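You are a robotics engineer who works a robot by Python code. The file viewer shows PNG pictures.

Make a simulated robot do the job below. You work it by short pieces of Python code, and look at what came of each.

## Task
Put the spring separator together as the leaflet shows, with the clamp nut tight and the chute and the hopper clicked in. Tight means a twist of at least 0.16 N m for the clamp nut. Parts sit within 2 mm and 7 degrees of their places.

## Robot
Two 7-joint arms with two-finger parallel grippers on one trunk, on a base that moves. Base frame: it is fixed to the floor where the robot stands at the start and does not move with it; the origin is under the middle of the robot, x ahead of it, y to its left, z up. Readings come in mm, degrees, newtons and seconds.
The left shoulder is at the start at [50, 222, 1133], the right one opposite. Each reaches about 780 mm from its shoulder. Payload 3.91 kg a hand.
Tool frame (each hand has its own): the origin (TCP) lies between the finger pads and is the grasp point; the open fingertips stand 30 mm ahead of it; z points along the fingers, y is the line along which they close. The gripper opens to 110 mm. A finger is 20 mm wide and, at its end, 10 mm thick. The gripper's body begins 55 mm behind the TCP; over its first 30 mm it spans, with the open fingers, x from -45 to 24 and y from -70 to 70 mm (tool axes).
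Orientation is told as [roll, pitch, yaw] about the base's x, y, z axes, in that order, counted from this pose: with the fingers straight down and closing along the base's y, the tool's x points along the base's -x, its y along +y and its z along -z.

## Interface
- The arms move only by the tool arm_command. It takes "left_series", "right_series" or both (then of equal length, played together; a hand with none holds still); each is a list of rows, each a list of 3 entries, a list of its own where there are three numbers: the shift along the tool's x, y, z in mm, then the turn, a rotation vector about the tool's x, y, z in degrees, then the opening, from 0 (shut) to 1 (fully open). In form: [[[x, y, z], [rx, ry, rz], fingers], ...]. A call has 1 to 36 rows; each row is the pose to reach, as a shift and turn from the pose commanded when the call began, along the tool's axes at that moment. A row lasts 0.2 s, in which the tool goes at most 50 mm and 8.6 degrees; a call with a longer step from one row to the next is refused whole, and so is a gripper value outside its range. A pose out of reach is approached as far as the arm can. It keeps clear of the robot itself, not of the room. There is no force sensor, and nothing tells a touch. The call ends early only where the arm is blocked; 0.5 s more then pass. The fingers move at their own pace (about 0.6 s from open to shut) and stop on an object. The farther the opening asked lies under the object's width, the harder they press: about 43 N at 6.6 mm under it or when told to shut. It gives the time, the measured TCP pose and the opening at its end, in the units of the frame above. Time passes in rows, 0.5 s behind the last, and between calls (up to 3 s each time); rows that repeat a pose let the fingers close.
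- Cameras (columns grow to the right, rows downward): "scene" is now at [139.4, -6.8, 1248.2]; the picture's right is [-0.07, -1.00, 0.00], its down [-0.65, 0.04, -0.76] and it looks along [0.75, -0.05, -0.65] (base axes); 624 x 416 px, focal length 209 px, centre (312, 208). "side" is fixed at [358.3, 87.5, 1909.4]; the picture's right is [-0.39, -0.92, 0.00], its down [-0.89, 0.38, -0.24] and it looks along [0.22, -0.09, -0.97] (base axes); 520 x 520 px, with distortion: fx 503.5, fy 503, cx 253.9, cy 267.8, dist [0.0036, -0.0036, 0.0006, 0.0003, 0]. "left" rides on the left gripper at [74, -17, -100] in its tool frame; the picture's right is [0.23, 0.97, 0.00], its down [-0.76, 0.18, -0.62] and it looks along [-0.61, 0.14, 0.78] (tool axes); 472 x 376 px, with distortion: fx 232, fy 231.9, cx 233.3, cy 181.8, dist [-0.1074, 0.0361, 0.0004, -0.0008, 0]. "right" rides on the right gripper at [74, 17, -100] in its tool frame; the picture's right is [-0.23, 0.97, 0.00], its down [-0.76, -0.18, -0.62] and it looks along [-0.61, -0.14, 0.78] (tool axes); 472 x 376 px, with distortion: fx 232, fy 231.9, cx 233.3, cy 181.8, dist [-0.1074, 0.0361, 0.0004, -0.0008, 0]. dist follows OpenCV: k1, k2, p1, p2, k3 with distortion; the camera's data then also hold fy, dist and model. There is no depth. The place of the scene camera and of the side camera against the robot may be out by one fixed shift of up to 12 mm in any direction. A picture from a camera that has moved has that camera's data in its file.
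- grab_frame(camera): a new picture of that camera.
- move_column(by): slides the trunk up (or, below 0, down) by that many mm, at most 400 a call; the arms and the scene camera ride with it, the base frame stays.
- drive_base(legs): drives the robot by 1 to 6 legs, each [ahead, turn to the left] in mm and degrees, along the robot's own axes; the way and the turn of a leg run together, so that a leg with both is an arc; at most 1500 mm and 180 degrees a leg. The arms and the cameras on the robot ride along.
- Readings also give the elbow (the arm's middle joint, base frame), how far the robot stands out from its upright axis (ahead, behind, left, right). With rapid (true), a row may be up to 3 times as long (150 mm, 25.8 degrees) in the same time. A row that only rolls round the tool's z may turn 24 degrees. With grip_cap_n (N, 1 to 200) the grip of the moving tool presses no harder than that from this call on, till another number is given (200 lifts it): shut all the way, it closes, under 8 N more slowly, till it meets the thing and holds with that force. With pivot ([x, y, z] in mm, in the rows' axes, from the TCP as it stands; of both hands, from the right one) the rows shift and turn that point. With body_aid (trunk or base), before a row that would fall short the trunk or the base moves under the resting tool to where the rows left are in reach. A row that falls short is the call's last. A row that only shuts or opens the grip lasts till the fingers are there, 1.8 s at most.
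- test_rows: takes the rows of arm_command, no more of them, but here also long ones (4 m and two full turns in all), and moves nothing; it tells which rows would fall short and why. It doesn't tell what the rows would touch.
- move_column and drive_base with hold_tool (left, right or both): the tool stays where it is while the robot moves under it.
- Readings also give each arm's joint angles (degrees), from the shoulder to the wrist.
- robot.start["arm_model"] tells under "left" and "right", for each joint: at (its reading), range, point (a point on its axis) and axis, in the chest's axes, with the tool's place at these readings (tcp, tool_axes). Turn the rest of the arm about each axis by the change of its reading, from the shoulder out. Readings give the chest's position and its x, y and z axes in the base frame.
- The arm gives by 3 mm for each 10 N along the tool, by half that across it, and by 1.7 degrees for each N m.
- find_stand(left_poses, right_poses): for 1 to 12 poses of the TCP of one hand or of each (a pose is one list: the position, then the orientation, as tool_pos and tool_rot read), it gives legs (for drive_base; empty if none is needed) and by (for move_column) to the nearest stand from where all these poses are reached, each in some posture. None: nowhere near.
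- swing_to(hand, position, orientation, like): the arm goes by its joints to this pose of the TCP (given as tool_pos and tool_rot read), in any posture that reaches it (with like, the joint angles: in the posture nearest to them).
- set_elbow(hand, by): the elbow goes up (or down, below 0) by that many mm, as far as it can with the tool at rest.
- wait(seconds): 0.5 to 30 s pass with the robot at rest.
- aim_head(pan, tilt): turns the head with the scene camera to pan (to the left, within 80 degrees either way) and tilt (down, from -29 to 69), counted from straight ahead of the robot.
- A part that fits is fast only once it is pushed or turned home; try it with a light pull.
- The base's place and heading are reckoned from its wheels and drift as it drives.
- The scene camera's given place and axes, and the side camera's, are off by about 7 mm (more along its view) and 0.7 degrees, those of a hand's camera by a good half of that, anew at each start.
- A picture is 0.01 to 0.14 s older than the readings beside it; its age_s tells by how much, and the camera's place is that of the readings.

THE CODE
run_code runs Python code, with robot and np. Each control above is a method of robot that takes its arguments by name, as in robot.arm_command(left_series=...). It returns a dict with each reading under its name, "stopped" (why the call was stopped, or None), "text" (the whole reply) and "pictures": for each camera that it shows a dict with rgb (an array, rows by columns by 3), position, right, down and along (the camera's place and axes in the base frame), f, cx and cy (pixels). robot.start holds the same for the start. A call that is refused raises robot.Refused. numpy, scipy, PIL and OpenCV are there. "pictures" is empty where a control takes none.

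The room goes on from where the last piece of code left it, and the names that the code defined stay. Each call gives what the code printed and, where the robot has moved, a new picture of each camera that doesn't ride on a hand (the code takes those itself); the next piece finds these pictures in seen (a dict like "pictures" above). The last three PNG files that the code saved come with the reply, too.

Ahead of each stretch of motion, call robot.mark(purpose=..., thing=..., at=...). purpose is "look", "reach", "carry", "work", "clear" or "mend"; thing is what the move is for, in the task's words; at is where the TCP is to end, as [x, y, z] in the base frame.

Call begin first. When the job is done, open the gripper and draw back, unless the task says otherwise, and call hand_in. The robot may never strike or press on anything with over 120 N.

Request:
begin()

```text
The code runs in /workdir/runs/start0.
time_s: 0.0
left_tool_pos: [461.8, 70.3, 1120.7]
left_tool_rot: [0.1, 0.0, -0.1]
left_gripper_width: 110.0
left_joint angles: [110.5, 20.5, -85.8, 80.3, -72.5, 104.1, -117.4]
left_elbow: [317.3, 307.8, 1238.3]
right_tool_pos: [353.1, -304.5, 1115.6]
right_tool_rot: [-0.1, 0.1, -0.1]
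right_gripper_width: 110.0
right_joint angles: [-17.0, 122.4, 35.6, 112.6, -55.8, 91.0, -142.2]
right_elbow: [119.3, -466.3, 1288.2]
trunk travel left (down, up): [-375.0, 107.0]
robot x, y, heading: [0.8, 1.2, 0.1]
stands out: [508.0, 293.0, 371.0, 542.0]
chest position: [0.2, 0.2, 1132.3]
chest axes: [[1.0, 0.0, 0.0], [0.0, 1.0, 0.0], [0.0, 0.0, 1.0]]
head pan, tilt: [-3.9, 40.9]
at 0 s; pictures: scene, side
```

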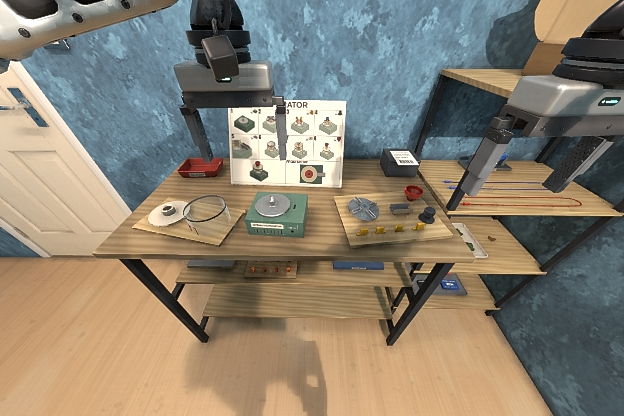

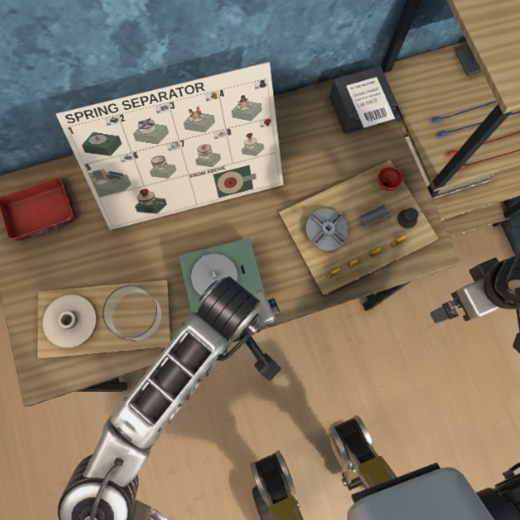

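```python
import cv2, pickle
from PIL import Image
print(robot.start.keys())
print(robot.start['arm_model'])
P={}
for c in ['scene','side','left','right']:
    r=robot.grab_frame(camera=c)
    P[c]=r['pictures'][c]
    print(c,{k:v for k,v in P[c].items() if k!='rgb'})
def save(name,img,scale=1,box=None):
    if box: img=img[box[1]:box[3],box[0]:box[2]]
    if scale!=1: img=cv2.resize(img,None,fx=scale,fy=scale,interpolation=cv2.INTER_CUBIC)
    Image.fromarray(img).save(name)
save('a.png',P['left']['rgb'],2)
save('b.png',P['right']['rgb'],2)
save('c.png',P['side']['rgb'],5,(50,55,295,235))
```

```text
dict_keys(['stopped', 'text', 'time_s', 'left_tool_pos', 'left_tool_rot', 'left_gripper_width', 'left_joint angles', 'left_elbow', 'right_tool_pos', 'right_tool_rot', 'right_gripper_width', 'right_joint angles', 'right_elbow', 'trunk travel left (down, up)', 'robot x, y, heading', 'stands out', 'chest position', 'chest axes', 'head pan, tilt', 'pictures', 'arm_model'])
{'left': {'at': [110.53, 20.53, -85.83, 80.28, -72.52, 104.08, -117.36], 'range': [[-66.0, 170.0], [-23.0, 147.0], [-147.0, 147.0], [2.0, 144.0], [-164.0, 164.0], [-115.0, 115.0], [-172.0, 172.0]], 'point': [[50.0, 157.8, 0.0], [50.0, 222.2, 0.0], [128.3, 253.6, 29.3], [317.0, 308.0, 101.5], [374.4, 238.6, 129.8], [461.7, 70.0, 177.5], [461.7, 70.0, 122.5]], 'axis': [[0.0, -1.0, 0.0], [-0.3506, 0.0, 0.9365], [-0.877, -0.3508, -0.3284], [0.3736, -0.0681, -0.9251], [-0.4459, 0.8613, -0.2435], [0.888, 0.4598, 0.0002], [-0.0003, 0.0002, 1.0]], 'slides': [False, False, False, False, False, False, False], 'tcp': [461.8, 69.9, -12.5], 'tool_axes': [[-1.0, -0.0003, -0.0003], [-0.0003, 1.0, -0.0002], [0.0003, -0.0002, -1.0]]}, 'right': {'at': [-16.99, 122.36, 35.57, 112.62, -55.85, 90.99, -142.16], 'range': [[-66.0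, 170.0], [-23.0, 147.0], [-147.0, 147.0], [2.0, 144.0], [-164.0, 164.0], [-115.0, 115.0], [-172.0, 172.0]], 'point': [[50.0, -157.8, 0.0], [50.0, -222.2, 0.0], [64.0, -297.7, 45.7], [115.0, -467.4, 157.0], [197.8, -424.2, 169.8], [352.6, -304.2, 173.2], [352.6, -304.3, 118.2]], 'axis': [[0.0, -1.0, 0.0], [-0.9564, 0.0, 0.2922], [0.1564, -0.8447, 0.5119], [-0.3555, 0.4354, 0.8271], [0.7904, 0.6123, 0.0174], [-0.6124, 0.7905, -0.0006], [0.0005, -0.0004, -1.0]], 'slides': [False, False, False, False, False, False, False], 'tcp': [352.7, -304.3, -16.8], 'tool_axes': [[-1.0, 0.0013, -0.0005], [0.0013, 1.0, -0.0004], [0.0005, -0.0004, -1.0]]}}
scene {'position': array([ 139.4,   -6.8, 1248.2]), 'right': array([-0.0683, -0.9977,  0.    ]), 'down': array([-0.6531,  0.0447, -0.756 ]), 'along': array([ 0.7542, -0.0517, -0.6546]), 'f': 209.2, 'cx': 312.0, 'cy': 208.0, 'age_s': 0.035}
side {'position': array([ 358.3,   87.5, 1909.4]), 'right': array([-0.3879, -0.9217,  0.    ]), 'down': array([-0.894 ,  0.3762, -0.2435]), 'along': array([ 0.2245, -0.0945, -0.9699]), 'f': 503.5, 'cx': 253.9, 'cy': 267.8, 'fy': 503.0, 'dist': array([ 0.0036, -0.0036,  0.0006,  0.0003,  0.    ]), 'model': 'radial', 'age_s': 0.049}
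left {'position': array([ 388.3,   53.3, 1220. ]), 'right': array([-2.267e-01,  9.740e-01, -7.000e-04]), 'down': array([0.7618, 0.1778, 0.623 ]), 'along': array([ 0.6069,  0.1407, -0.7822]), 'f': 232.0, 'cx': 233.3, 'cy': 181.8, 'fy': 231.9, 'dist': array([-0.1074,  0.0361,  0.0004, -0.0008,  0.    ]), 'model': 'radial', 'age_s': 0.026}
right {'position': array([ 280.2, -286.9, 1216.7]), 'right': array([ 2.298e-01,  9.732e-01, -7.000e-04]), 'down': array([ 0.7616, -0.1794,  0.6227]), 'along': array([ 0.606 , -0.1436, -0.7824]), 'f': 232.0, 'cx': 233.3, 'cy': 181.8, 'fy': 231.9, 'dist': array([-0.1074,  0.0361,  0.0004, -0.0008,  0.    ]), 'model': 'radial', 'age_s': 0.032}
at 0 s; pictures: a.png, b.png, c.png
```

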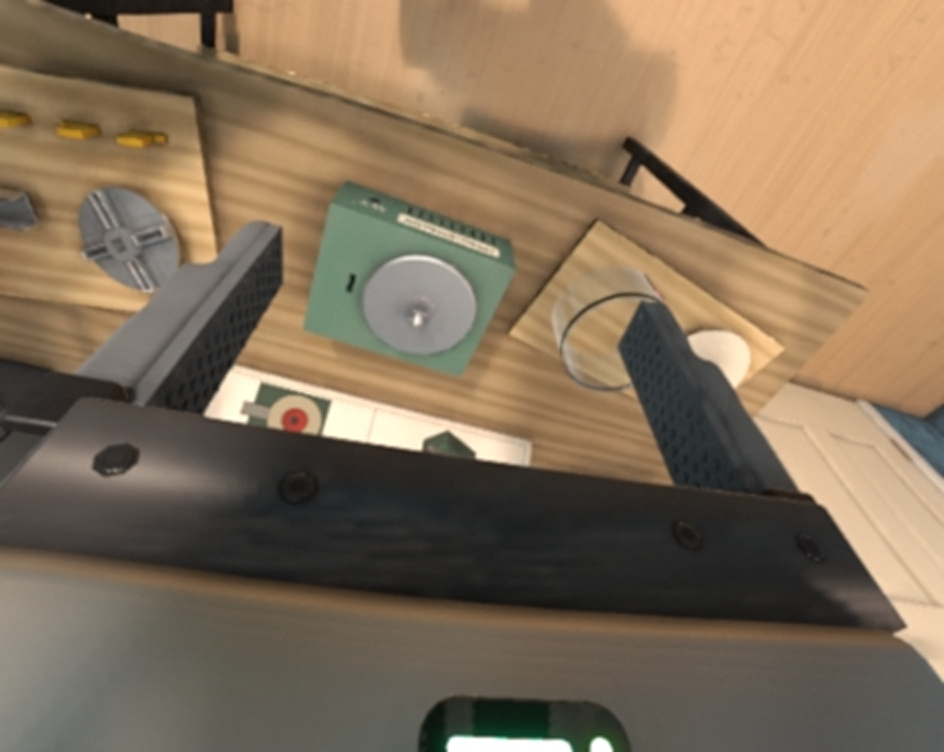

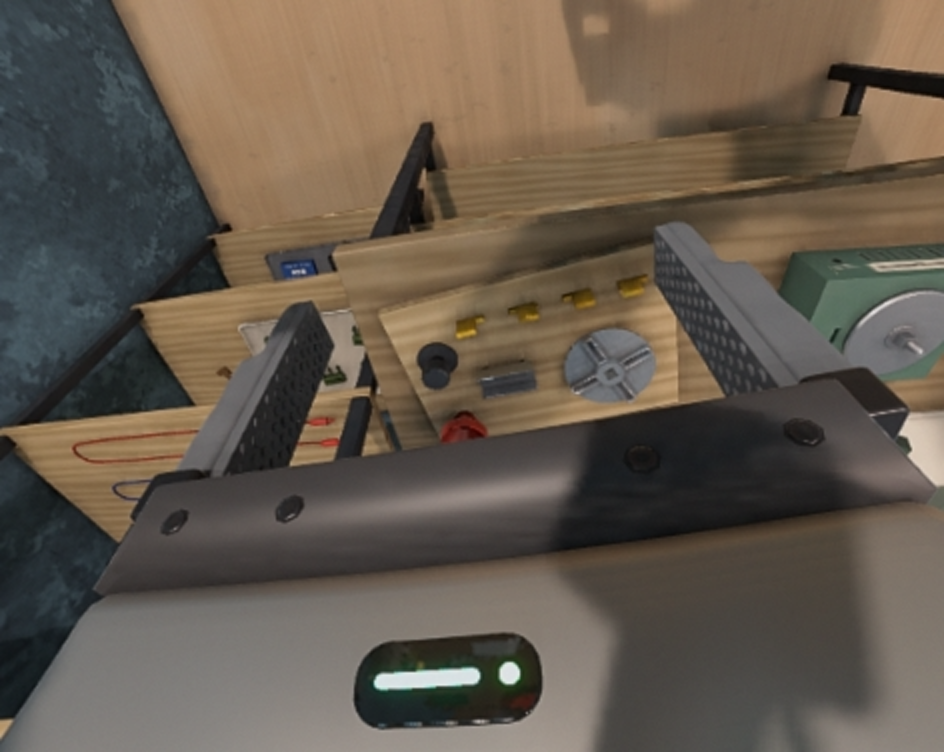

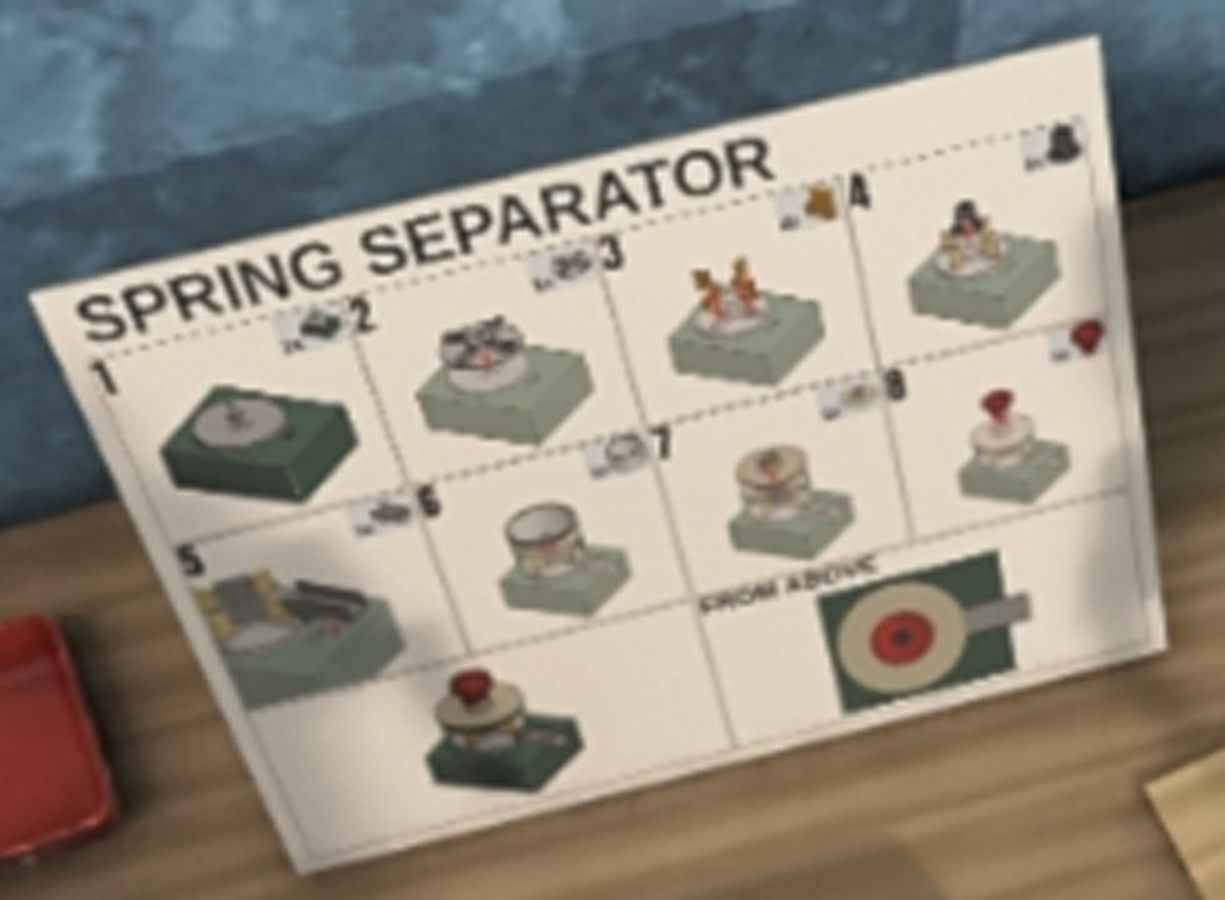

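```python
from scipy.spatial.transform import Rotation as Rot
def avg(cam,n=4):
    ps=[robot.grab_frame(camera=cam)['pictures'][cam] for _ in range(n)]
    p=dict(ps[-1]); p['rgb']=np.mean([q['rgb'].astype(float) for q in ps],0).round().astype(np.uint8); return p
def KD(p):
    K=np.array([[p['f'],0,p['cx']],[0,p.get('fy',p['f']),p['cy']],[0,0,1.]])
    return K,np.array(p.get('dist',np.zeros(5)),float)
def Rc(p):
    M=np.array([p['right'],p['down'],p['along']]).T
    U,_,Vt=np.linalg.svd(M); return U@Vt
def ray(p,uv):
    K,D=KD(p)
    x=cv2.undistortPointsIter(np.array([[uv]],float),K,D,None,None,(3,50,1e-9))[0,0]
    d=Rc(p)@np.array([x[0],x[1],1.]); return np.array(p['position'],float),d/np.linalg.norm(d)
def onz(p,uv,z):
    o,d=ray(p,uv); return o+d*(z-o[2])/d[2]
def proj(p,X):
    K,D=KD(p); X=np.atleast_2d(np.array(X,float))
    Xc=(X-p['position'])@Rc(p)
    return cv2.projectPoints(Xc,np.zeros(3),np.zeros(3),K,D)[0][:,0]
def tri(*obs):
    A=np.zeros((3,3));b=np.zeros(3);rs=[]
    for p,uv in obs:
        o,d=ray(p,uv);M=np.eye(3)-np.outer(d,d);A+=M;b+=M@o;rs.append((o,M))
    X=np.linalg.solve(A,b); return X.round(1),[round(float(np.linalg.norm(M@(X-o))),1) for o,M in rs]
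def zoom(name,p,box,s,step=10,pts=None,gam=1.0):
    img=p['rgb'] if isinstance(p,dict) else p
    im=img[box[1]:box[3],box[0]:box[2]]
    if gam!=1: im=(255*(im/255.)**gam).astype(np.uint8)
    im=cv2.resize(im,None,fx=s,fy=s,interpolation=cv2.INTER_CUBIC).copy()
    for u in range((box[0]//step+1)*step,box[2],step):
        x=int((u-box[0]+.5)*s); cv2.line(im,(x,0),(x,8),(0,255,255),1); cv2.putText(im,str(u),(x-12,20),0,0.38,(0,255,255),1)
    for v in range((box[1]//step+1)*step,box[3],step):
        y=int((v-box[1]+.5)*s); cv2.line(im,(0,y),(8,y),(0,255,255),1); cv2.putText(im,str(v),(10,y+4),0,0.38,(0,255,255),1)
    if pts is not None:
        for q in pts:
            cv2.circle(im,(int((q[0]-box[0]+.5)*s),int((q[1]-box[1]+.5)*s)),1,(255,0,255),-1)
    Image.fromarray(im).save(name)
P0={c:avg(c,6) for c in ['scene','side','left','right']}
zoom('a.png',P0['side'],(270,150,450,305),7)
zoom('b.png',P0['scene'],(130,150,460,260),5)
zoom('c.png',P0['right'],(180,120,350,230),8)
```

```text
at 0 s; pictures: a.png, b.png, c.png
```

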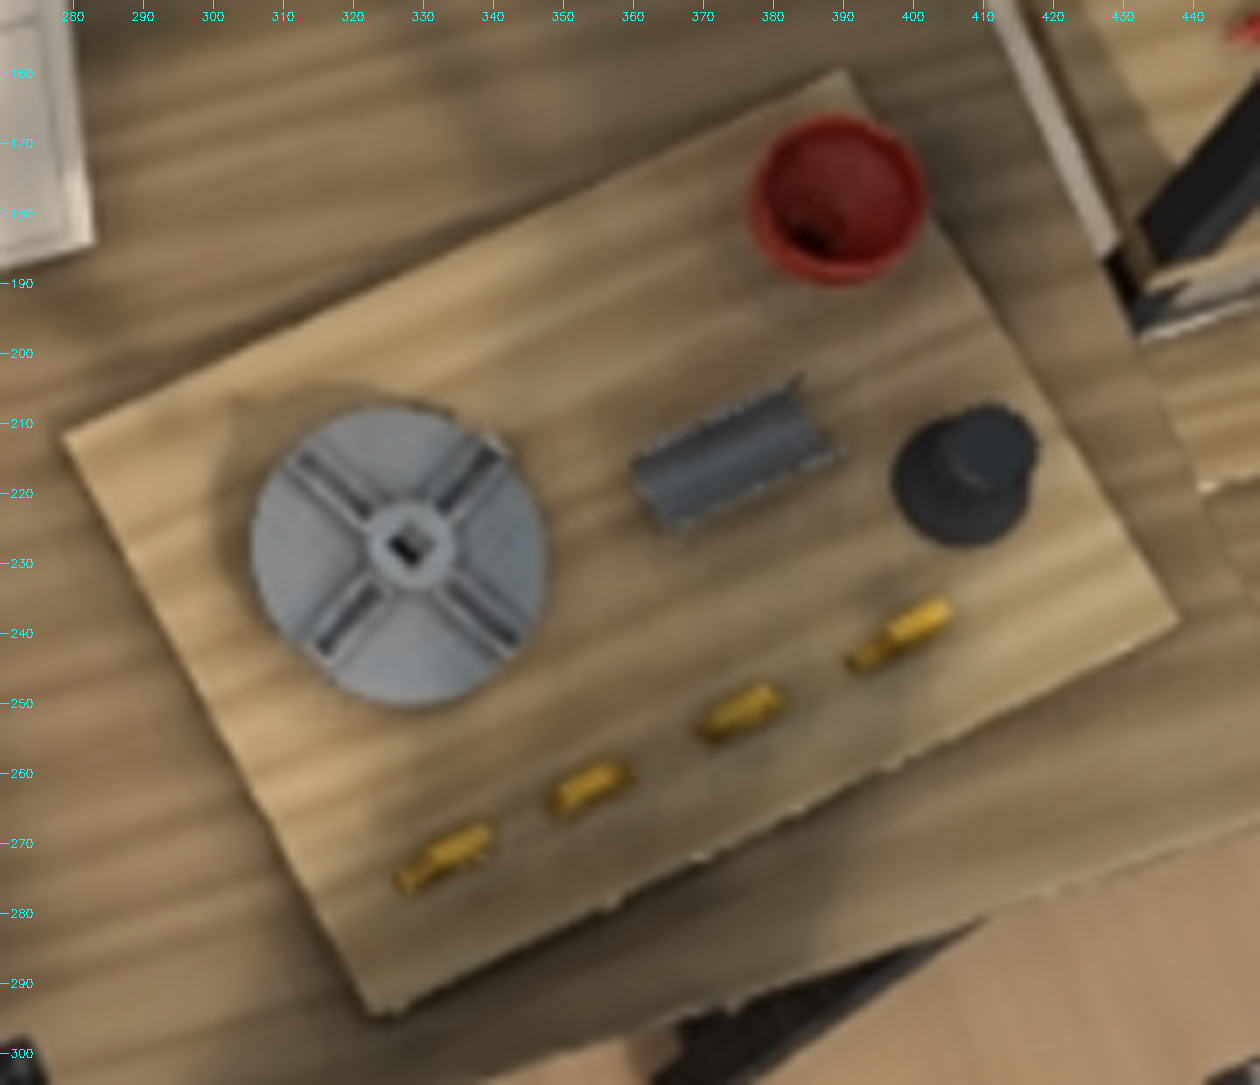

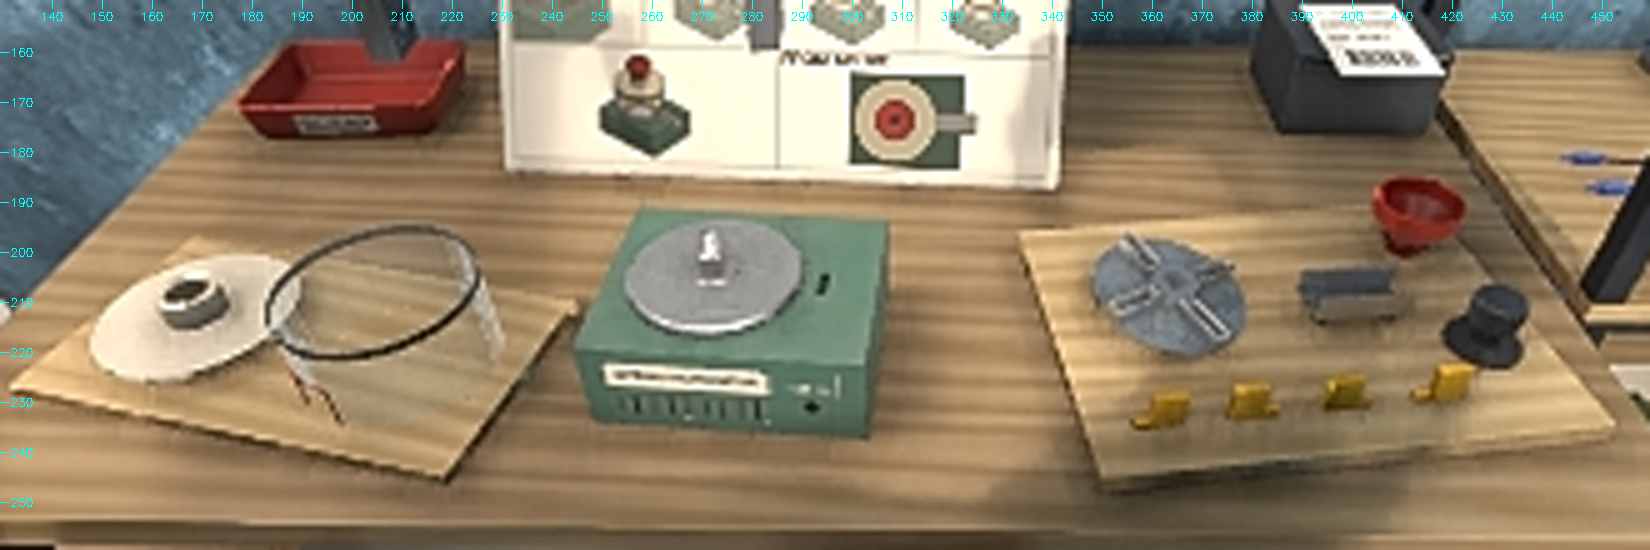

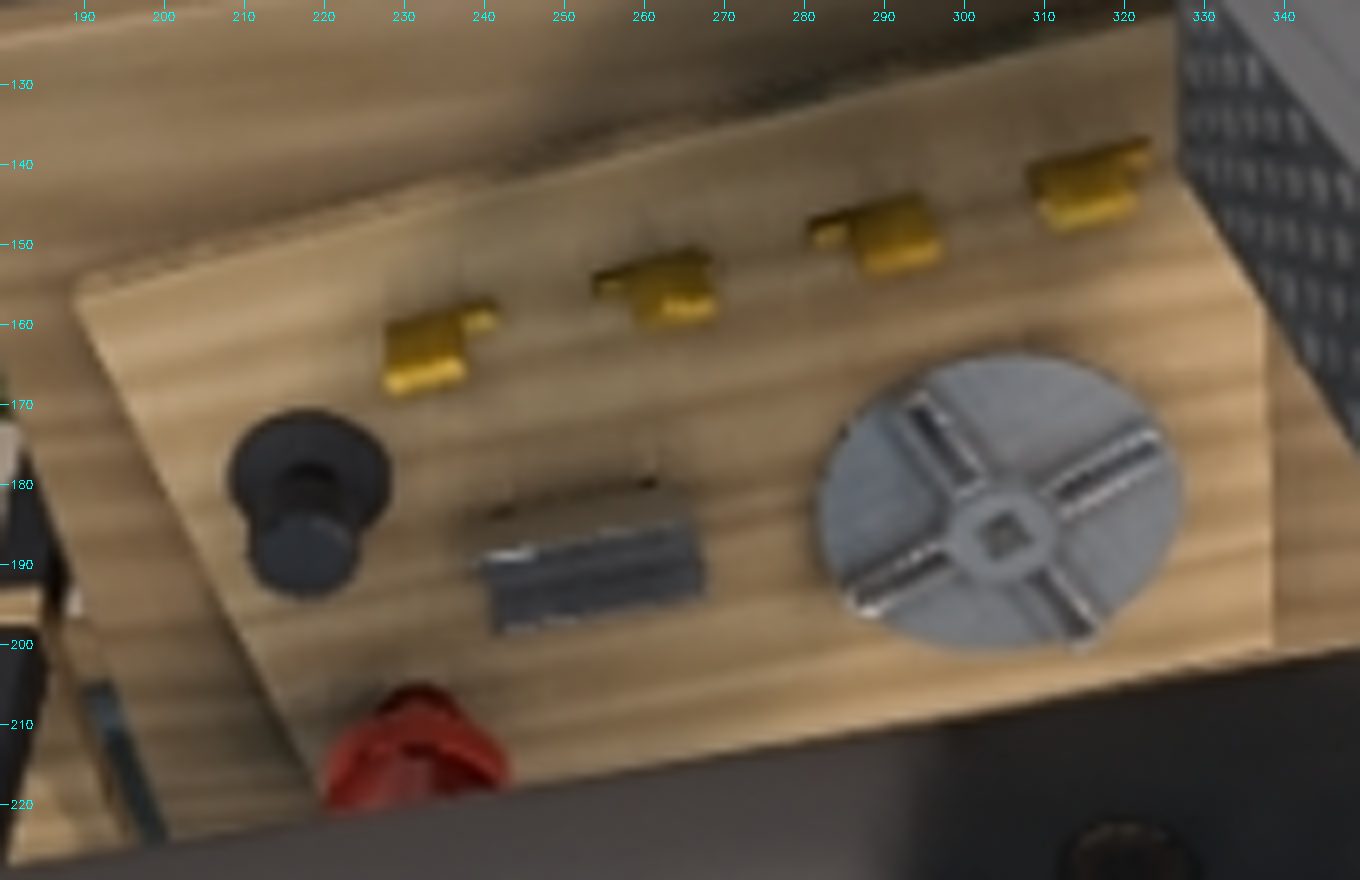

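```python
zoom('a.png',P0['left'],(140,80,400,220),5)
zoom('b.png',P0['side'],(20,230,280,370),5)
zoom('c.png',P0['scene'],(222,92,355,195),9)
S,C,L,R_=P0['side'],P0['scene'],P0['left'],P0['right']
print('board corner near-right',tri((S,(438,238.3)),(C,(452,234.5)),(R_,(189,157))))
print('board corner far-left',tri((S,(278.5,212)),(C,(333.5,196.5))))
print('board corner near-left',tri((S,(323,294.5)),(C,(351,245)),(L,(96.5,48))))
print('rotor',tri((S,(328.3,227.5)),(C,(364,205.5)),(R_,(305,186.3)),(L,(60.5,122))))
print('nut top',tri((S,(411,213.5)),(C,(429.5,209.5)),(R_,(217.5,188.5))))
print('hopper top',tri((S,(389.7,177)),(C,(413.3,190))))
print('leaflet BL',tri((S,(110.5,229.5)),(C,(231,183.5))))
print('leaflet BR',tri((S,(283,184.3)),(C,(341,187))))
print('leaflet TR',tri((S,(269.5,62)),(C,(346.5,101))))
```

```text
board corner near-right (array([ 517.5, -440.4,  794.9]), [1.7, 1.9, 1.3])
board corner far-left (array([ 718.4, -124.6,  795.2]), [2.0, 2.0])
board corner near-left (array([ 490.1, -139.8,  812.5]), [7.1, 6.4, 9.6])
rotor (array([ 623.4, -208.8,  834.6]), [5.1, 8.9, 0.4, 10.3])
nut top (array([ 587.6, -394.3,  832.1]), [1.2, 1.6, 0.9])
hopper top (array([ 685.7, -387.8,  833.8]), [2.1, 2.1])
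leaflet BL (array([829.8, 254.5, 793.3]), [3.7, 3.7])
leaflet BR (array([ 780.2, -163. ,  790.8]), [2.4, 2.4])
leaflet TR (array([ 927.9, -183.5, 1052.3]), [1.7, 1.7])
at 0 s; pictures: a.png, b.png, c.png
```

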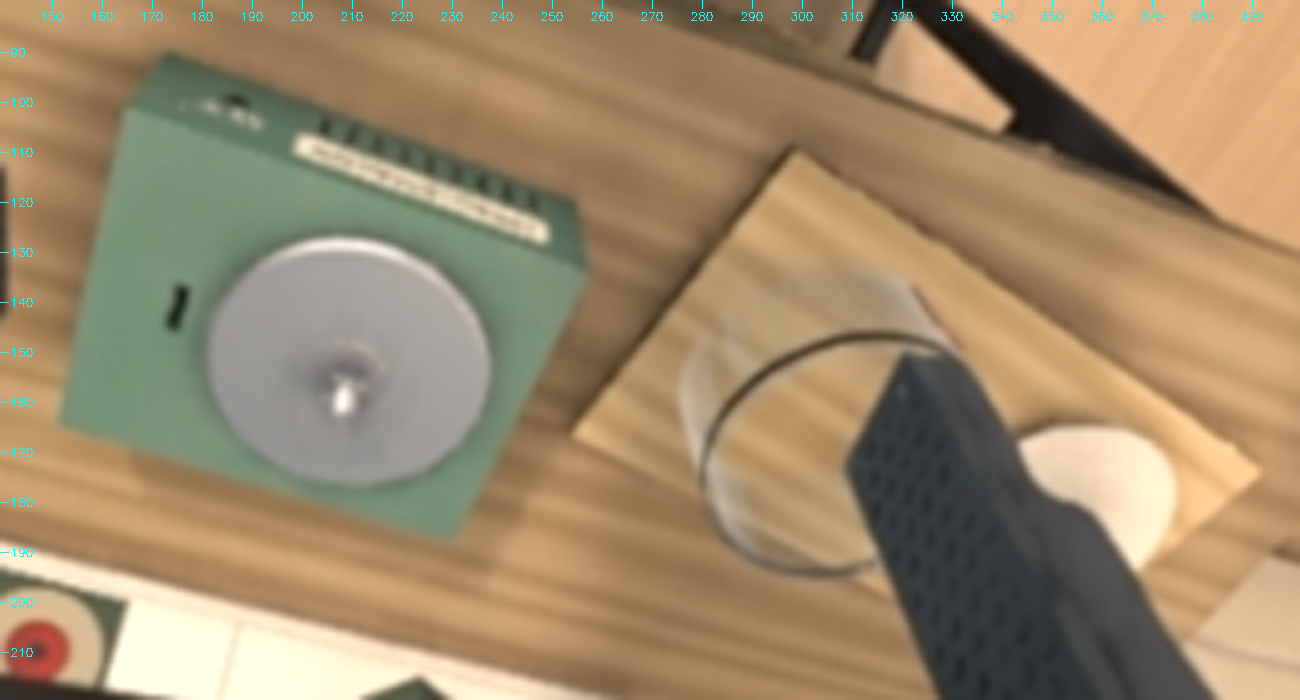

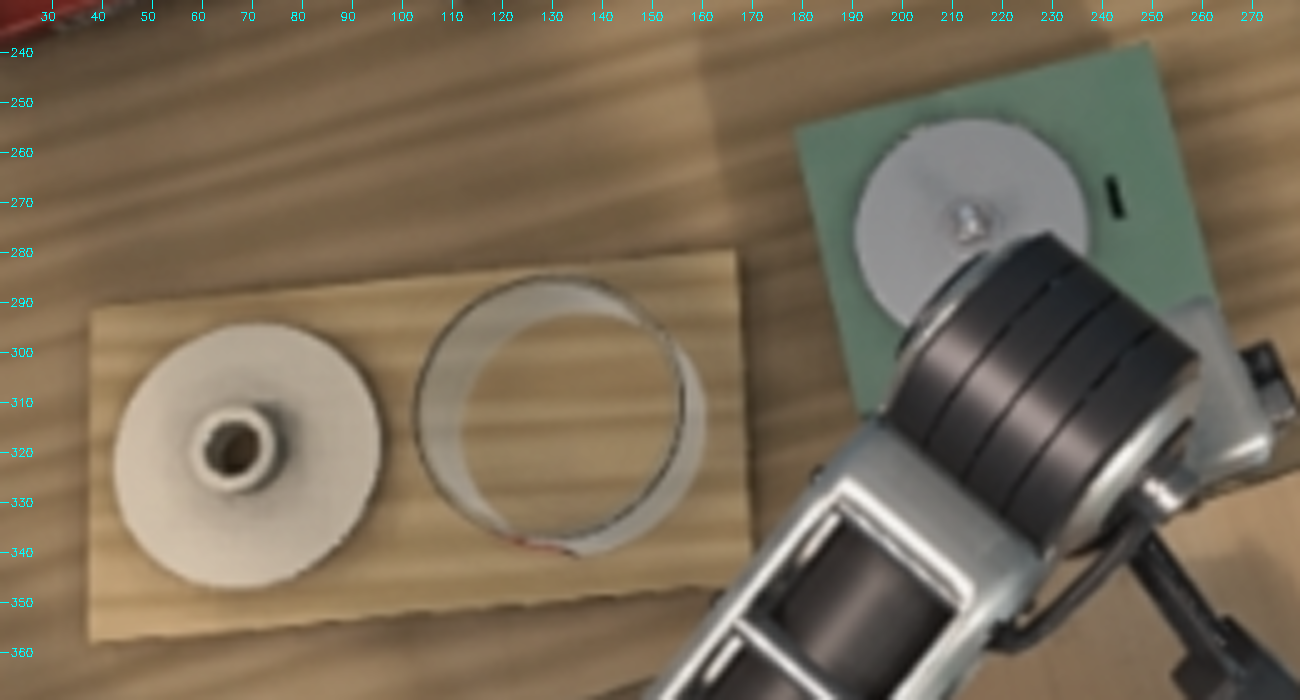

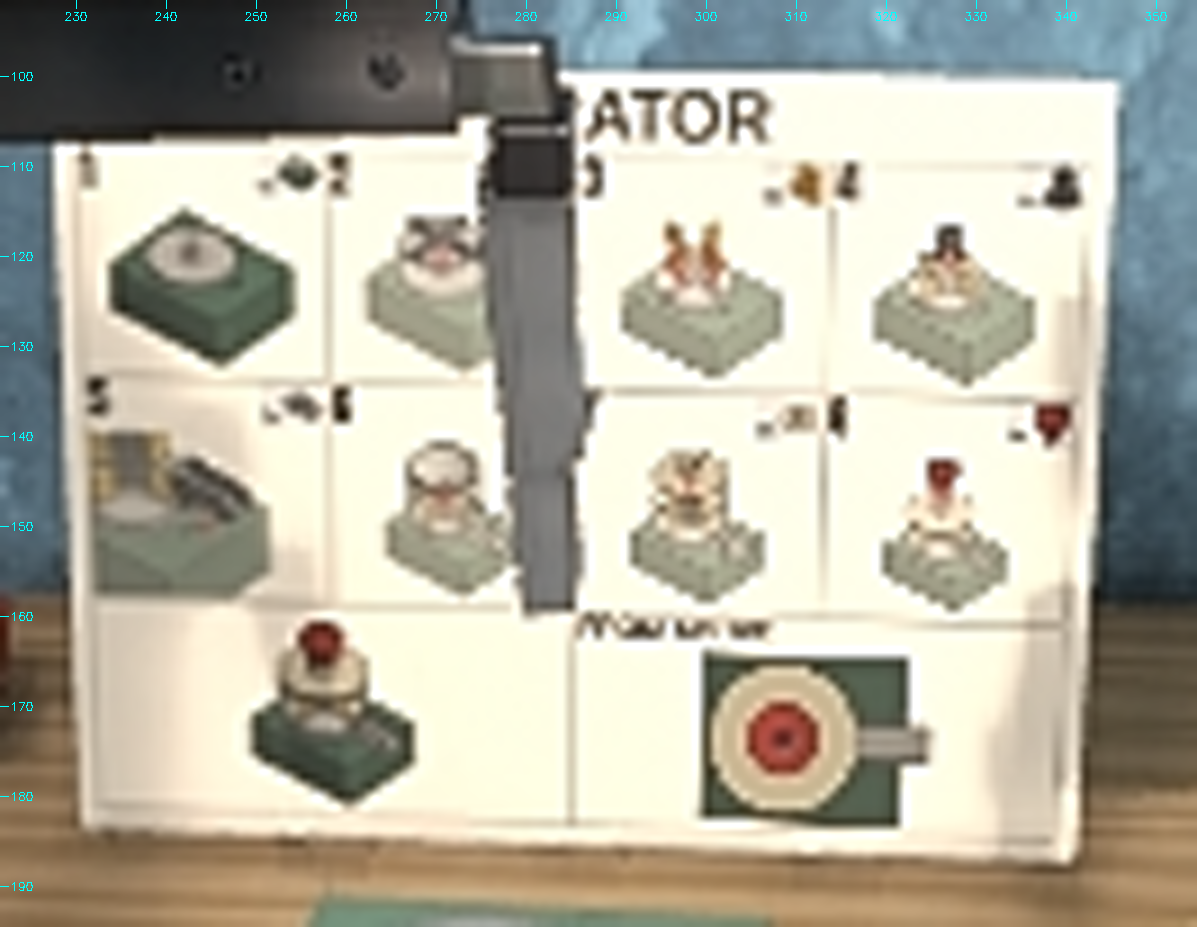

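```python
print('base far-left top',tri((S,(178.5,255)),(C,(257.5,191.5)),(L,(230.5,187.5))))
print('base far-right top',tri((S,(249.5,238)),(C,(307.5,194)),(L,(151,163.5))))
print('base near-left top',tri((C,(244.5,219)),(L,(257.5,133.5))))
print('base near-right top',tri((C,(304,222.5)),(L,(164.5,100.5)),(R_,(402,140))))
print('base near-right bottom',tri((C,(303.5,236.5)),(L,(172.5,90)),(R_,(397,126))))
print('spindle tip',tri((S,(213,273.5)),(C,(271.5,196)),(L,(208.3,161)),(R_,(459,176))))
print('slot',tri((S,(242.6,269)),(C,(294.3,206.3)),(L,(175,141))))
print('lid hub',tri((S,(66,319.3)),(C,(167.3,207.5))))
print('ring top',tri((S,(129.5,311)),(C,(205,207))))
for uv in [(24,405),(459,261)]: print('table edge',onz(S,uv,788))
for uv in [(93,256),(475,261)]: print('table edge',onz(C,uv,788))
for uv in [(205,343),(390,345)]: print('feet',onz(C,uv,0))
for uv in [(268,455),(345,420)]: print('wheel',onz(S,uv,100),onz(S,uv,200))
zoom('a.png',S,(0,0,520,520),2,step=50)
zoom('b.png',C,(0,0,624,416),2,step=50)
import inspect
print([m for m in dir(robot) if not m.startswith('_')])
print(robot.start['text'])
```

```text
base far-left top (array([693.7, 124.6, 847.8]), [0.9, 6.3, 6.5])
base far-right top (array([665.9, -35.4, 853. ]), [4.0, 7.1, 9.8])
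base near-left top (array([553.3, 139.4, 861.7]), [5.5, 5.5])
base near-right top (array([539.8, -21.6, 848.3]), [9.0, 6.3, 3.8])
base near-right bottom (array([529. , -16.3, 811.3]), [7.4, 6.3, 2.1])
spindle tip (array([612.1,  69.3, 892.1]), [3.9, 5.6, 8.8, 2.9])
slot (array([606.7,   6. , 854. ]), [3.6, 7.1, 9.4])
lid hub (array([659.1, 403. , 826.8]), [2.6, 2.6])
ring top (array([615.5, 265.5, 858. ]), [2.7, 2.7])
table edge [529.25236814 551.32666016 788.        ]
table edge [ 449.67235665 -463.27579845  788.        ]
table edge [515.01400832 550.60173213 788.        ]
table edge [ 430.67052249 -451.53841675  788.        ]
feet [5.41143784e+02 5.25776887e+02 2.27373675e-13]
feet [ 466.25190474 -434.97009107    0.        ]
wheel [155.75451907 120.99373438 100.        ] [166.94858787 119.14263819 200.        ]
wheel [ 157.43106565 -168.01376276  100.        ] [ 168.53247685 -153.89229914  200.        ]
['Refused', 'start']
time_s: 0.0
left_tool_pos: [461.8, 70.3, 1120.7]
left_tool_rot: [0.1, 0.0, -0.1]
left_gripper_width: 110.0
left_joint angles: [110.5, 20.5, -85.8, 80.3, -72.5, 104.1, -117.4]
left_elbow: [317.3, 307.8, 1238.3]
right_tool_pos: [353.1, -304.5, 1115.6]
right_tool_rot: [-0.1, 0.1, -0.1]
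right_gripper_width: 110.0
right_joint angles: [-17.0, 122.4, 35.6, 112.6, -55.8, 91.0, -142.2]
right_elbow: [119.3, -466.3, 1288.2]
trunk travel left (down, up): [-375.0, 107.0]
robot x, y, heading: [0.8, 1.2, 0.1]
stands out: [508.0, 293.0, 371.0, 542.0]
chest position: [0.2, 0.2, 1132.3]
chest axes: [[1.0, 0.0, 0.0], [0.0, 1.0, 0.0], [0.0, 0.0, 1.0]]
head pan, tilt: [-3.9, 40.9]
at 0 s; pictures: a.png, b.png
```

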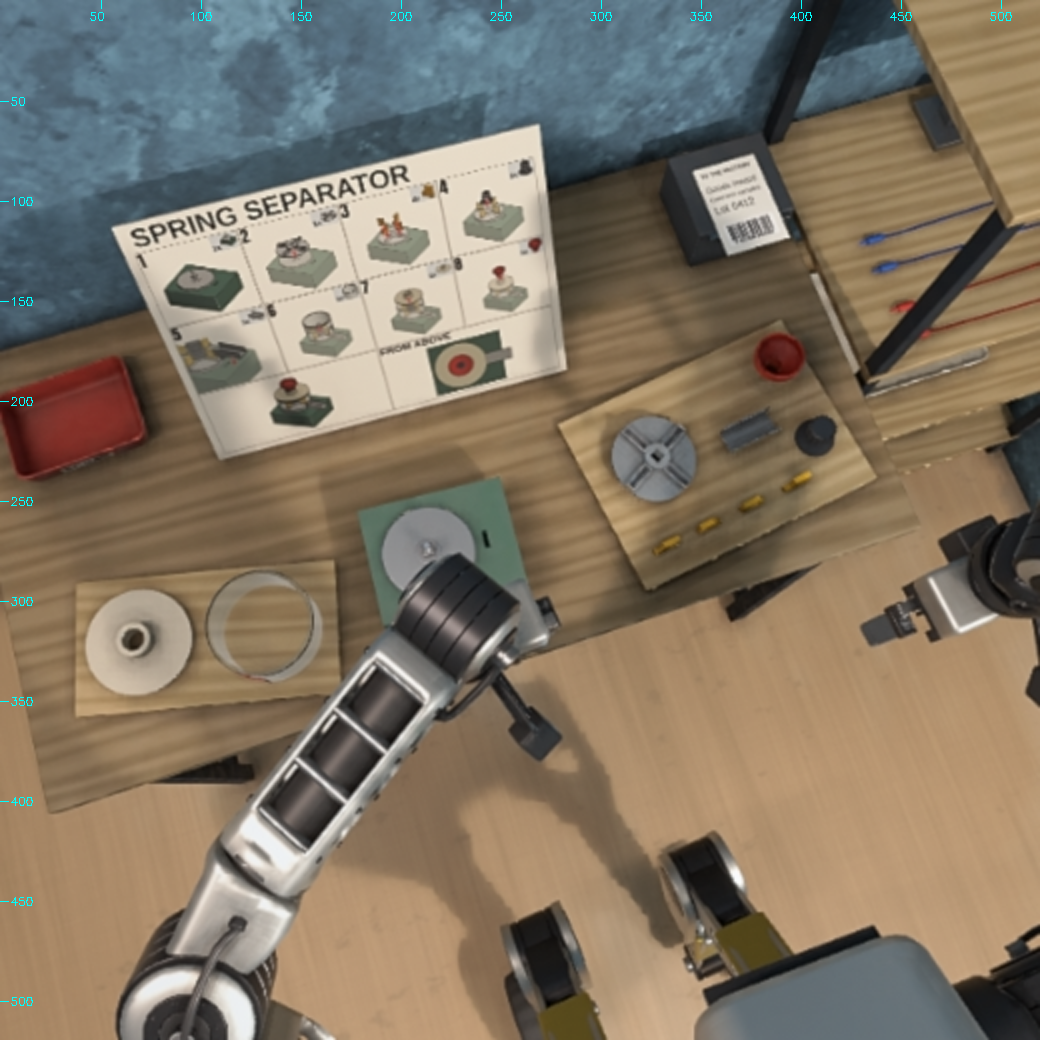

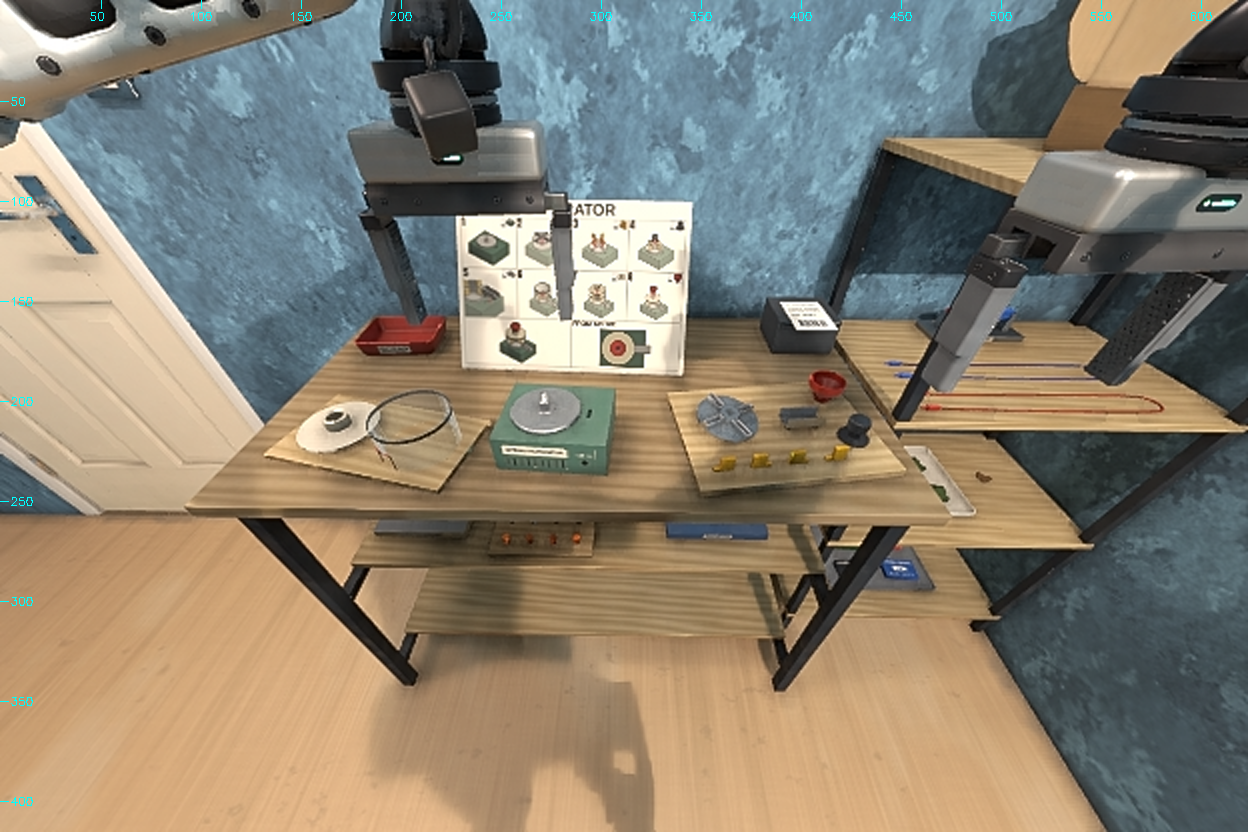

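```python
print('upper shelf front-left corner',tri((S,(503,111)),(C,(510,96))))
print('post bottom',tri((S,(433,195)),(C,(451,210))))
print('upper shelf back-left',onz(C,(443,71),1150))
r=robot.find_stand(left_poses=[[615,265,860,0,0,0],[659,403,850,0,0,0],[612,69,960,0,0,0]],
 right_poses=[[623,-209,830,0,0,0],[686,-388,850,0,0,0],[612,69,890,0,0,0],[612,69,1000,0,0,0],[540,-370,830,0,0,90]])
print(r['text'])
```

```text
upper shelf front-left corner (array([ 630.8, -491.9, 1130.4]), [2.2, 2.2])
post bottom (array([ 611.3, -480.2,  804.8]), [4.7, 4.7])
upper shelf back-left [ 840.63570292 -441.21323655 1150.        ]
legs: [[0.0, 18.4], [237.2, 0.0], [0.0, -18.4]]
by: 0.0
at 0 s; pictures: scene, side
```

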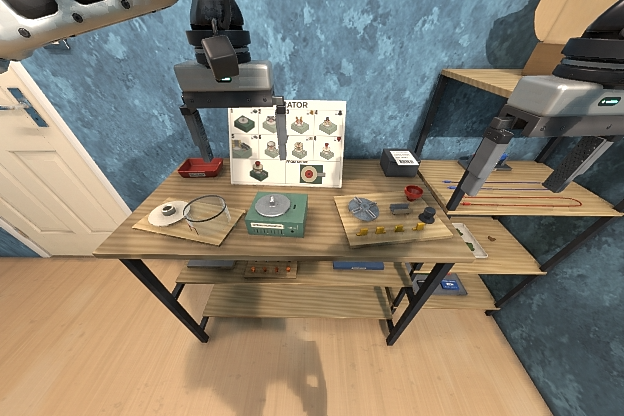

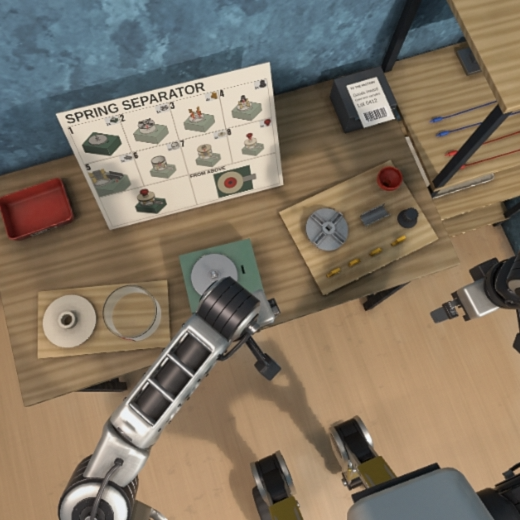

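```python
from scipy.optimize import least_squares
AM=robot.start['arm_model']
R0=np.diag([-1.,1,-1])
def RM(rpy): return Rot.from_euler('xyz',rpy,degrees=True).as_matrix()@R0
def RPY(R): return Rot.from_matrix(R@R0).as_euler('xyz',degrees=True)
def fk(h,q,chest=(0,0,1132.3)):
    m=AM[h];R=np.eye(3);t=np.zeros(3);pts=[]
    for i in range(7):
        a=np.array(m['axis'][i]);a=a/np.linalg.norm(a);p=np.array(m['point'][i])
        pts.append(R@p+t+chest)
        Ri=Rot.from_rotvec(a*np.radians(q[i]-m['at'][i])).as_matrix()
        t=R@(p-Ri@p)+t;R=R@Ri
    return R@np.array(m['tcp'])+t+chest,R@np.array(m['tool_axes']).T,pts
def ik(h,pos,R,q0,chest):
    lo,hi=np.array(AM[h]['range']).T
    def f(q):
        p,Rq,_=fk(h,q,chest)
        return np.r_[p-pos,Rot.from_matrix(Rq@R.T).as_rotvec()*300,0.01*(q-q0)]
    s=least_squares(f,np.clip(q0,lo+1,hi-1),bounds=(lo,hi))
    return s.x,np.linalg.norm(s.fun[:6])
for st in [(200,0),(220,0),(224,44)]:
    ch=np.array([st[0],st[1],1132.3]);print(st)
    for h,ps in [('right',[[623,-209,830,0],[686,-388,850,0],[612,69,890,0],[612,69,1000,0],[530,-180,830,90],[540,-370,830,90]]),('left',[[615,265,860,0],[659,403,850,0],[612,69,960,0]])]:
        for p in ps:
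            q,e=ik(h,np.array(p[:3]),RM([0,0,p[3]]),np.array(AM[h]['at']),ch)
            print(h,p,q.round(0),round(e,1),fk(h,q,ch)[2][3].round(0))
```

```text
(200, 0)
right [623, -209, 830, 0] [ -66.  147.   34.  105.  -77.   45. -123.] 3.5 [ 490. -375. 1221.]
right [686, -388, 850, 0] [ -66.  134.   29.   80.  -61.   54. -166.] 0.0 [ 451. -431. 1203.]
right [612, 69, 890, 0] [ -66.  147.   62.  119.  -80.   54. -101.] 165.7 [ 491. -370. 1229.]
right [612, 69, 1000, 0] [ -66.  147.   76.  115.  -73.   68. -102.] 142.5 [ 490. -368. 1234.]
right [530, -180, 830, 90] [ -66.  147.   33.  130. -108.   45. -172.] 28.3 [ 490. -375. 1223.]
right [540, -370, 830, 90] [ -48.  147.  -16.  123. -134.    5. -172.] 47.6 [ 445. -389. 1284.]
left [615, 265, 860, 0] [  88.   59. -103.  108.  -96.   76. -130.] 0.0 [ 421.  467. 1121.]
left [659, 403, 850, 0] [  86.   65. -103.   86.  -90.   74. -159.] 0.0 [ 393.  484. 1119.]
left [612, 69, 960, 0] [  96.   28.  -94.  104.  -85.   88. -104.] 0.0 [ 521.  343. 1160.]
(220, 0)
right [623, -209, 830, 0] [ -66.  145.   34.  110.  -81.   46. -119.] 0.0 [ 506. -382. 1219.]
right [686, -388, 850, 0] [ -65.  129.   32.   85.  -68.   55. -161.] 0.0 [ 453. -448. 1199.]
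right [612, 69, 890, 0] [-66. 147.  62. 121. -80.  54. -98.] 161.6 [ 511. -369. 1229.]
right [612, 69, 1000, 0] [-66. 147.  77. 117. -73.  68. -99.] 138.2 [ 510. -368. 1234.]
right [530, -180, 830, 90] [ -65.  147.   32.  132. -108.   45. -172.] 17.6 [ 508. -375. 1226.]
right [540, -370, 830, 90] [ -46.  147.  -18.  125. -134.    5. -172.] 38.8 [ 461. -389. 1289.]
left [615, 265, 860, 0] [  88.   61. -104.  113.  -97.   76. -128.] 0.0 [ 429.  474. 1121.]
left [659, 403, 850, 0] [  87.   69. -104.   91.  -91.   74. -157.] 0.0 [ 397.  492. 1121.]
left [612, 69, 960, 0] [  96.   29.  -94.  108.  -85.   88. -101.] 0.0 [ 539.  348. 1160.]
(224, 44)
right [623, -209, 830, 0] [ -65.  137.   33.  110.  -84.   48. -125.] 0.0 [ 485. -374. 1213.]
right [686, -388, 850, 0] [ -65.  125.   31.   81.  -66.   56. -169.] 0.0 [ 443. -417. 1193.]
right [612, 69, 890, 0] [-66. 147.  61. 121. -81.  56. -99.] 125.6 [ 515. -326. 1229.]
right [612, 69, 1000, 0] [ -66.  147.   77.  116.  -73.   72. -100.] 101.0 [ 514. -324. 1234.]
right [530, -180, 830, 90] [ -57.  147.   18.  135. -113.   35. -172.] 21.6 [ 496. -335. 1255.]
right [540, -370, 830, 90] [ -46.  147.  -26.  116. -164.   -9. -147.] 27.4 [ 463. -348. 1290.]
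left [615, 265, 860, 0] [  87.   55. -103.  114.  -98.   77. -119.] 0.0 [ 460.  499. 1118.]
left [659, 403, 850, 0] [  87.   66. -104.   97.  -93.   74. -149.] 0.0 [ 413.  530. 1121.]
left [612, 69, 960, 0] [ 96.  21. -94. 104. -85.  87. -97.] 0.0 [ 558.  352. 1162.]
at 0 s; pictures: none, as the robot has not moved
```

```python
qn=np.array([90,50,-100,110,-90,76,-120.])
for st in [(200,0),(220,0),(224,44)]:
    ch=np.array([st[0],st[1],1132.3]);print(st)
    for h,ps in [('right',[[623,-209,830,0],[686,-388,850,0],[612,69,890,0],[612,69,1000,0],[530,-180,830,-90],[540,-370,830,-90],[612,100,890,-90],[612,100,890,-180]])]:
        for p in ps:
            q0=qn.copy();q0[6]-=p[3]
            q,e=ik(h,np.array(p[:3]),RM([0,0,p[3]]),q0,ch)
            print(h,p,q.round(0),round(e,1),fk(h,q,ch)[2][3].round(0))
print(robot.test_rows(right_series=[[[-50,95,120],[0,0,0],1]])['text'])
print(robot.test_rows(right_series=[[[-50,373,220],[0,0,0],1]])['text'])
```

```text
(200, 0)
right [623, -209, 830, 0] [  85.   48. -105.  105.  -98.   73. -122.] 0.0 [ 461. -431. 1109.]
right [686, -388, 850, 0] [  86.   59. -102.   80.  -89.   74. -159.] 0.0 [ 419. -467. 1117.]
right [612, 69, 890, 0] [ 89.   1. -99.  82. -90.  81. -99.] 0.0 [ 548. -209. 1124.]
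right [612, 69, 1000, 0] [ 101.    2.  -93.   82.  -79.   89. -100.] 0.0 [ 543. -211. 1189.]
right [530, -180, 830, -90] [  83.   52. -107.  125. -107.   75.  -13.] 0.0 [ 447. -444. 1102.]
right [540, -370, 830, -90] [  85.   82. -107.  116. -101.   70.  -54.] 0.0 [ 311. -514. 1121.]
right [612, 100, 890, -90] [ 89.  -5. -99.  76. -89.  82. -10.] 0.0 [ 545. -177. 1122.]
right [612, 100, 890, -180] [ 89.  -5. -99.  76. -89.  82.  80.] 0.0 [ 545. -177. 1122.]
(220, 0)
right [623, -209, 830, 0] [  85.   50. -106.  110. -100.   73. -119.] 0.0 [ 473. -439. 1109.]
right [686, -388, 850, 0] [  87.   63. -103.   85.  -90.   74. -157.] 0.0 [ 423. -478. 1119.]
right [612, 69, 890, 0] [ 89.   2. -99.  87. -90.  81. -95.] 0.0 [ 568. -213. 1125.]
right [612, 69, 1000, 0] [102.   3. -92.  87. -78.  89. -96.] 0.0 [ 562. -215. 1192.]
right [530, -180, 830, -90] [  82.   53. -107.  129. -109.   75.  -10.] 0.0 [ 461. -449. 1100.]
right [540, -370, 830, -90] [  84.   85. -107.  120. -103.   70.  -53.] 0.0 [ 313. -517. 1122.]
right [612, 100, 890, -90] [ 89.  -4. -99.  81. -90.  81.  -5.] 0.0 [ 565. -182. 1123.]
right [612, 100, 890, -180] [ 89.  -4. -99.  80. -90.  81.  85.] 0.0 [ 565. -182. 1123.]
(224, 44)
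right [623, -209, 830, 0] [  85.   58. -106.  110. -100.   72. -126.] 0.0 [ 448. -420. 1112.]
right [686, -388, 850, 0] [  86.   66. -102.   81.  -89.   74. -165.] 0.0 [ 414. -442. 1119.]
right [612, 69, 890, 0] [ 90.  10. -99.  96. -91.  81. -94.] 0.0 [ 570. -213. 1127.]
right [612, 69, 1000, 0] [102.  11. -93.  96. -78.  88. -96.] 0.0 [ 563. -216. 1195.]
right [530, -180, 830, -90] [  83.   63. -108.  131. -109.   74.  -19.] 0.0 [ 425. -434. 1107.]
right [540, -370, 830, -90] [  84.   90. -106.  115. -100.   69.  -63.] 0.0 [ 293. -476. 1125.]
right [612, 100, 890, -90] [ 89.   5. -99.  90. -91.  81.  -4.] 0.0 [ 572. -182. 1126.]
right [612, 100, 890, -180] [ 89.   5. -99.  90. -91.  81.  86.] 0.0 [ 572. -182. 1126.]
every row is in reach
right hand would fall short: row 1 (row 1: joint 1, 2 at its end (1 is at the shoulder); short by 194.0 mm and 0.0 degrees; another posture of the arm reaches the last pose; with body_aid the robot looks for a place from which the rows are in reach)
at 0 s; pictures: scene, side
```

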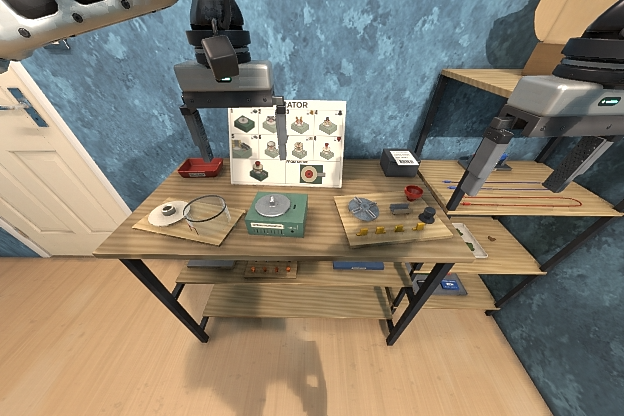

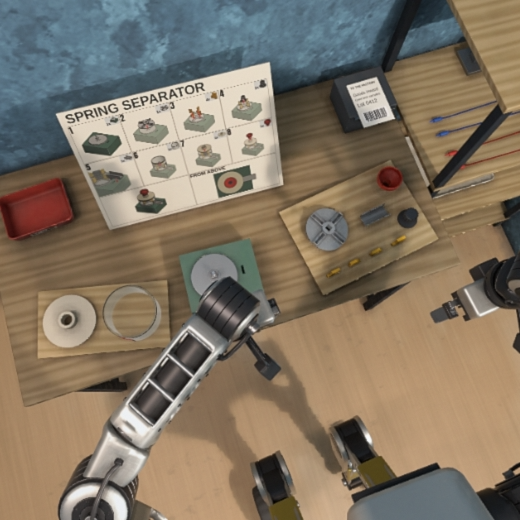

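```python
qa=np.array(AM['right']['at'])
qb,e=ik('right',np.array([400,-230,1010]),RM([0,0,0]),np.array([100,55,-98,108,-85,85,-122.]),np.array([0,0,1132.3]))
print(qb.round(1),e)
for s in np.linspace(0,1,11):
    p,R,pts=fk('right',qa+(qb-qa)*s); print(p.round(0),RPY(R).round(0),pts[3].round(0))
```

```text
[ 105.5   56.4  -95.6  113.   -79.2   93.4 -123.4] 0.0002874191984277003
[ 353. -304. 1116.] [-0. -0. -0.] [ 115. -467. 1289.]
[ 343. -348. 1110.] [  3.  -2. -10.] [  80. -487. 1267.]
[ 334. -376. 1093.] [  8.  -1. -17.] [  56. -502. 1235.]
[ 330. -386. 1070.] [ 13.   0. -21.] [  47. -513. 1199.]
[ 335. -380. 1046.] [ 17.   3. -22.] [  53. -519. 1164.]
[ 345. -359. 1025.] [ 20.   5. -20.] [  72. -520. 1135.]
[ 358. -329. 1010.] [ 21.   6. -17.] [ 101. -516. 1116.]
[ 371. -296. 1003.] [ 20.   6. -12.] [ 135. -507. 1111.]
[ 382. -264. 1001.] [16.  5. -7.] [ 171. -495. 1120.]
[ 391. -241. 1003.] [ 9.  3. -3.] [ 203. -478. 1144.]
[ 400. -230. 1010.] [ 0. -0. -0.] [ 225. -459. 1179.]
at 0 s; pictures: none, as the robot has not moved
```

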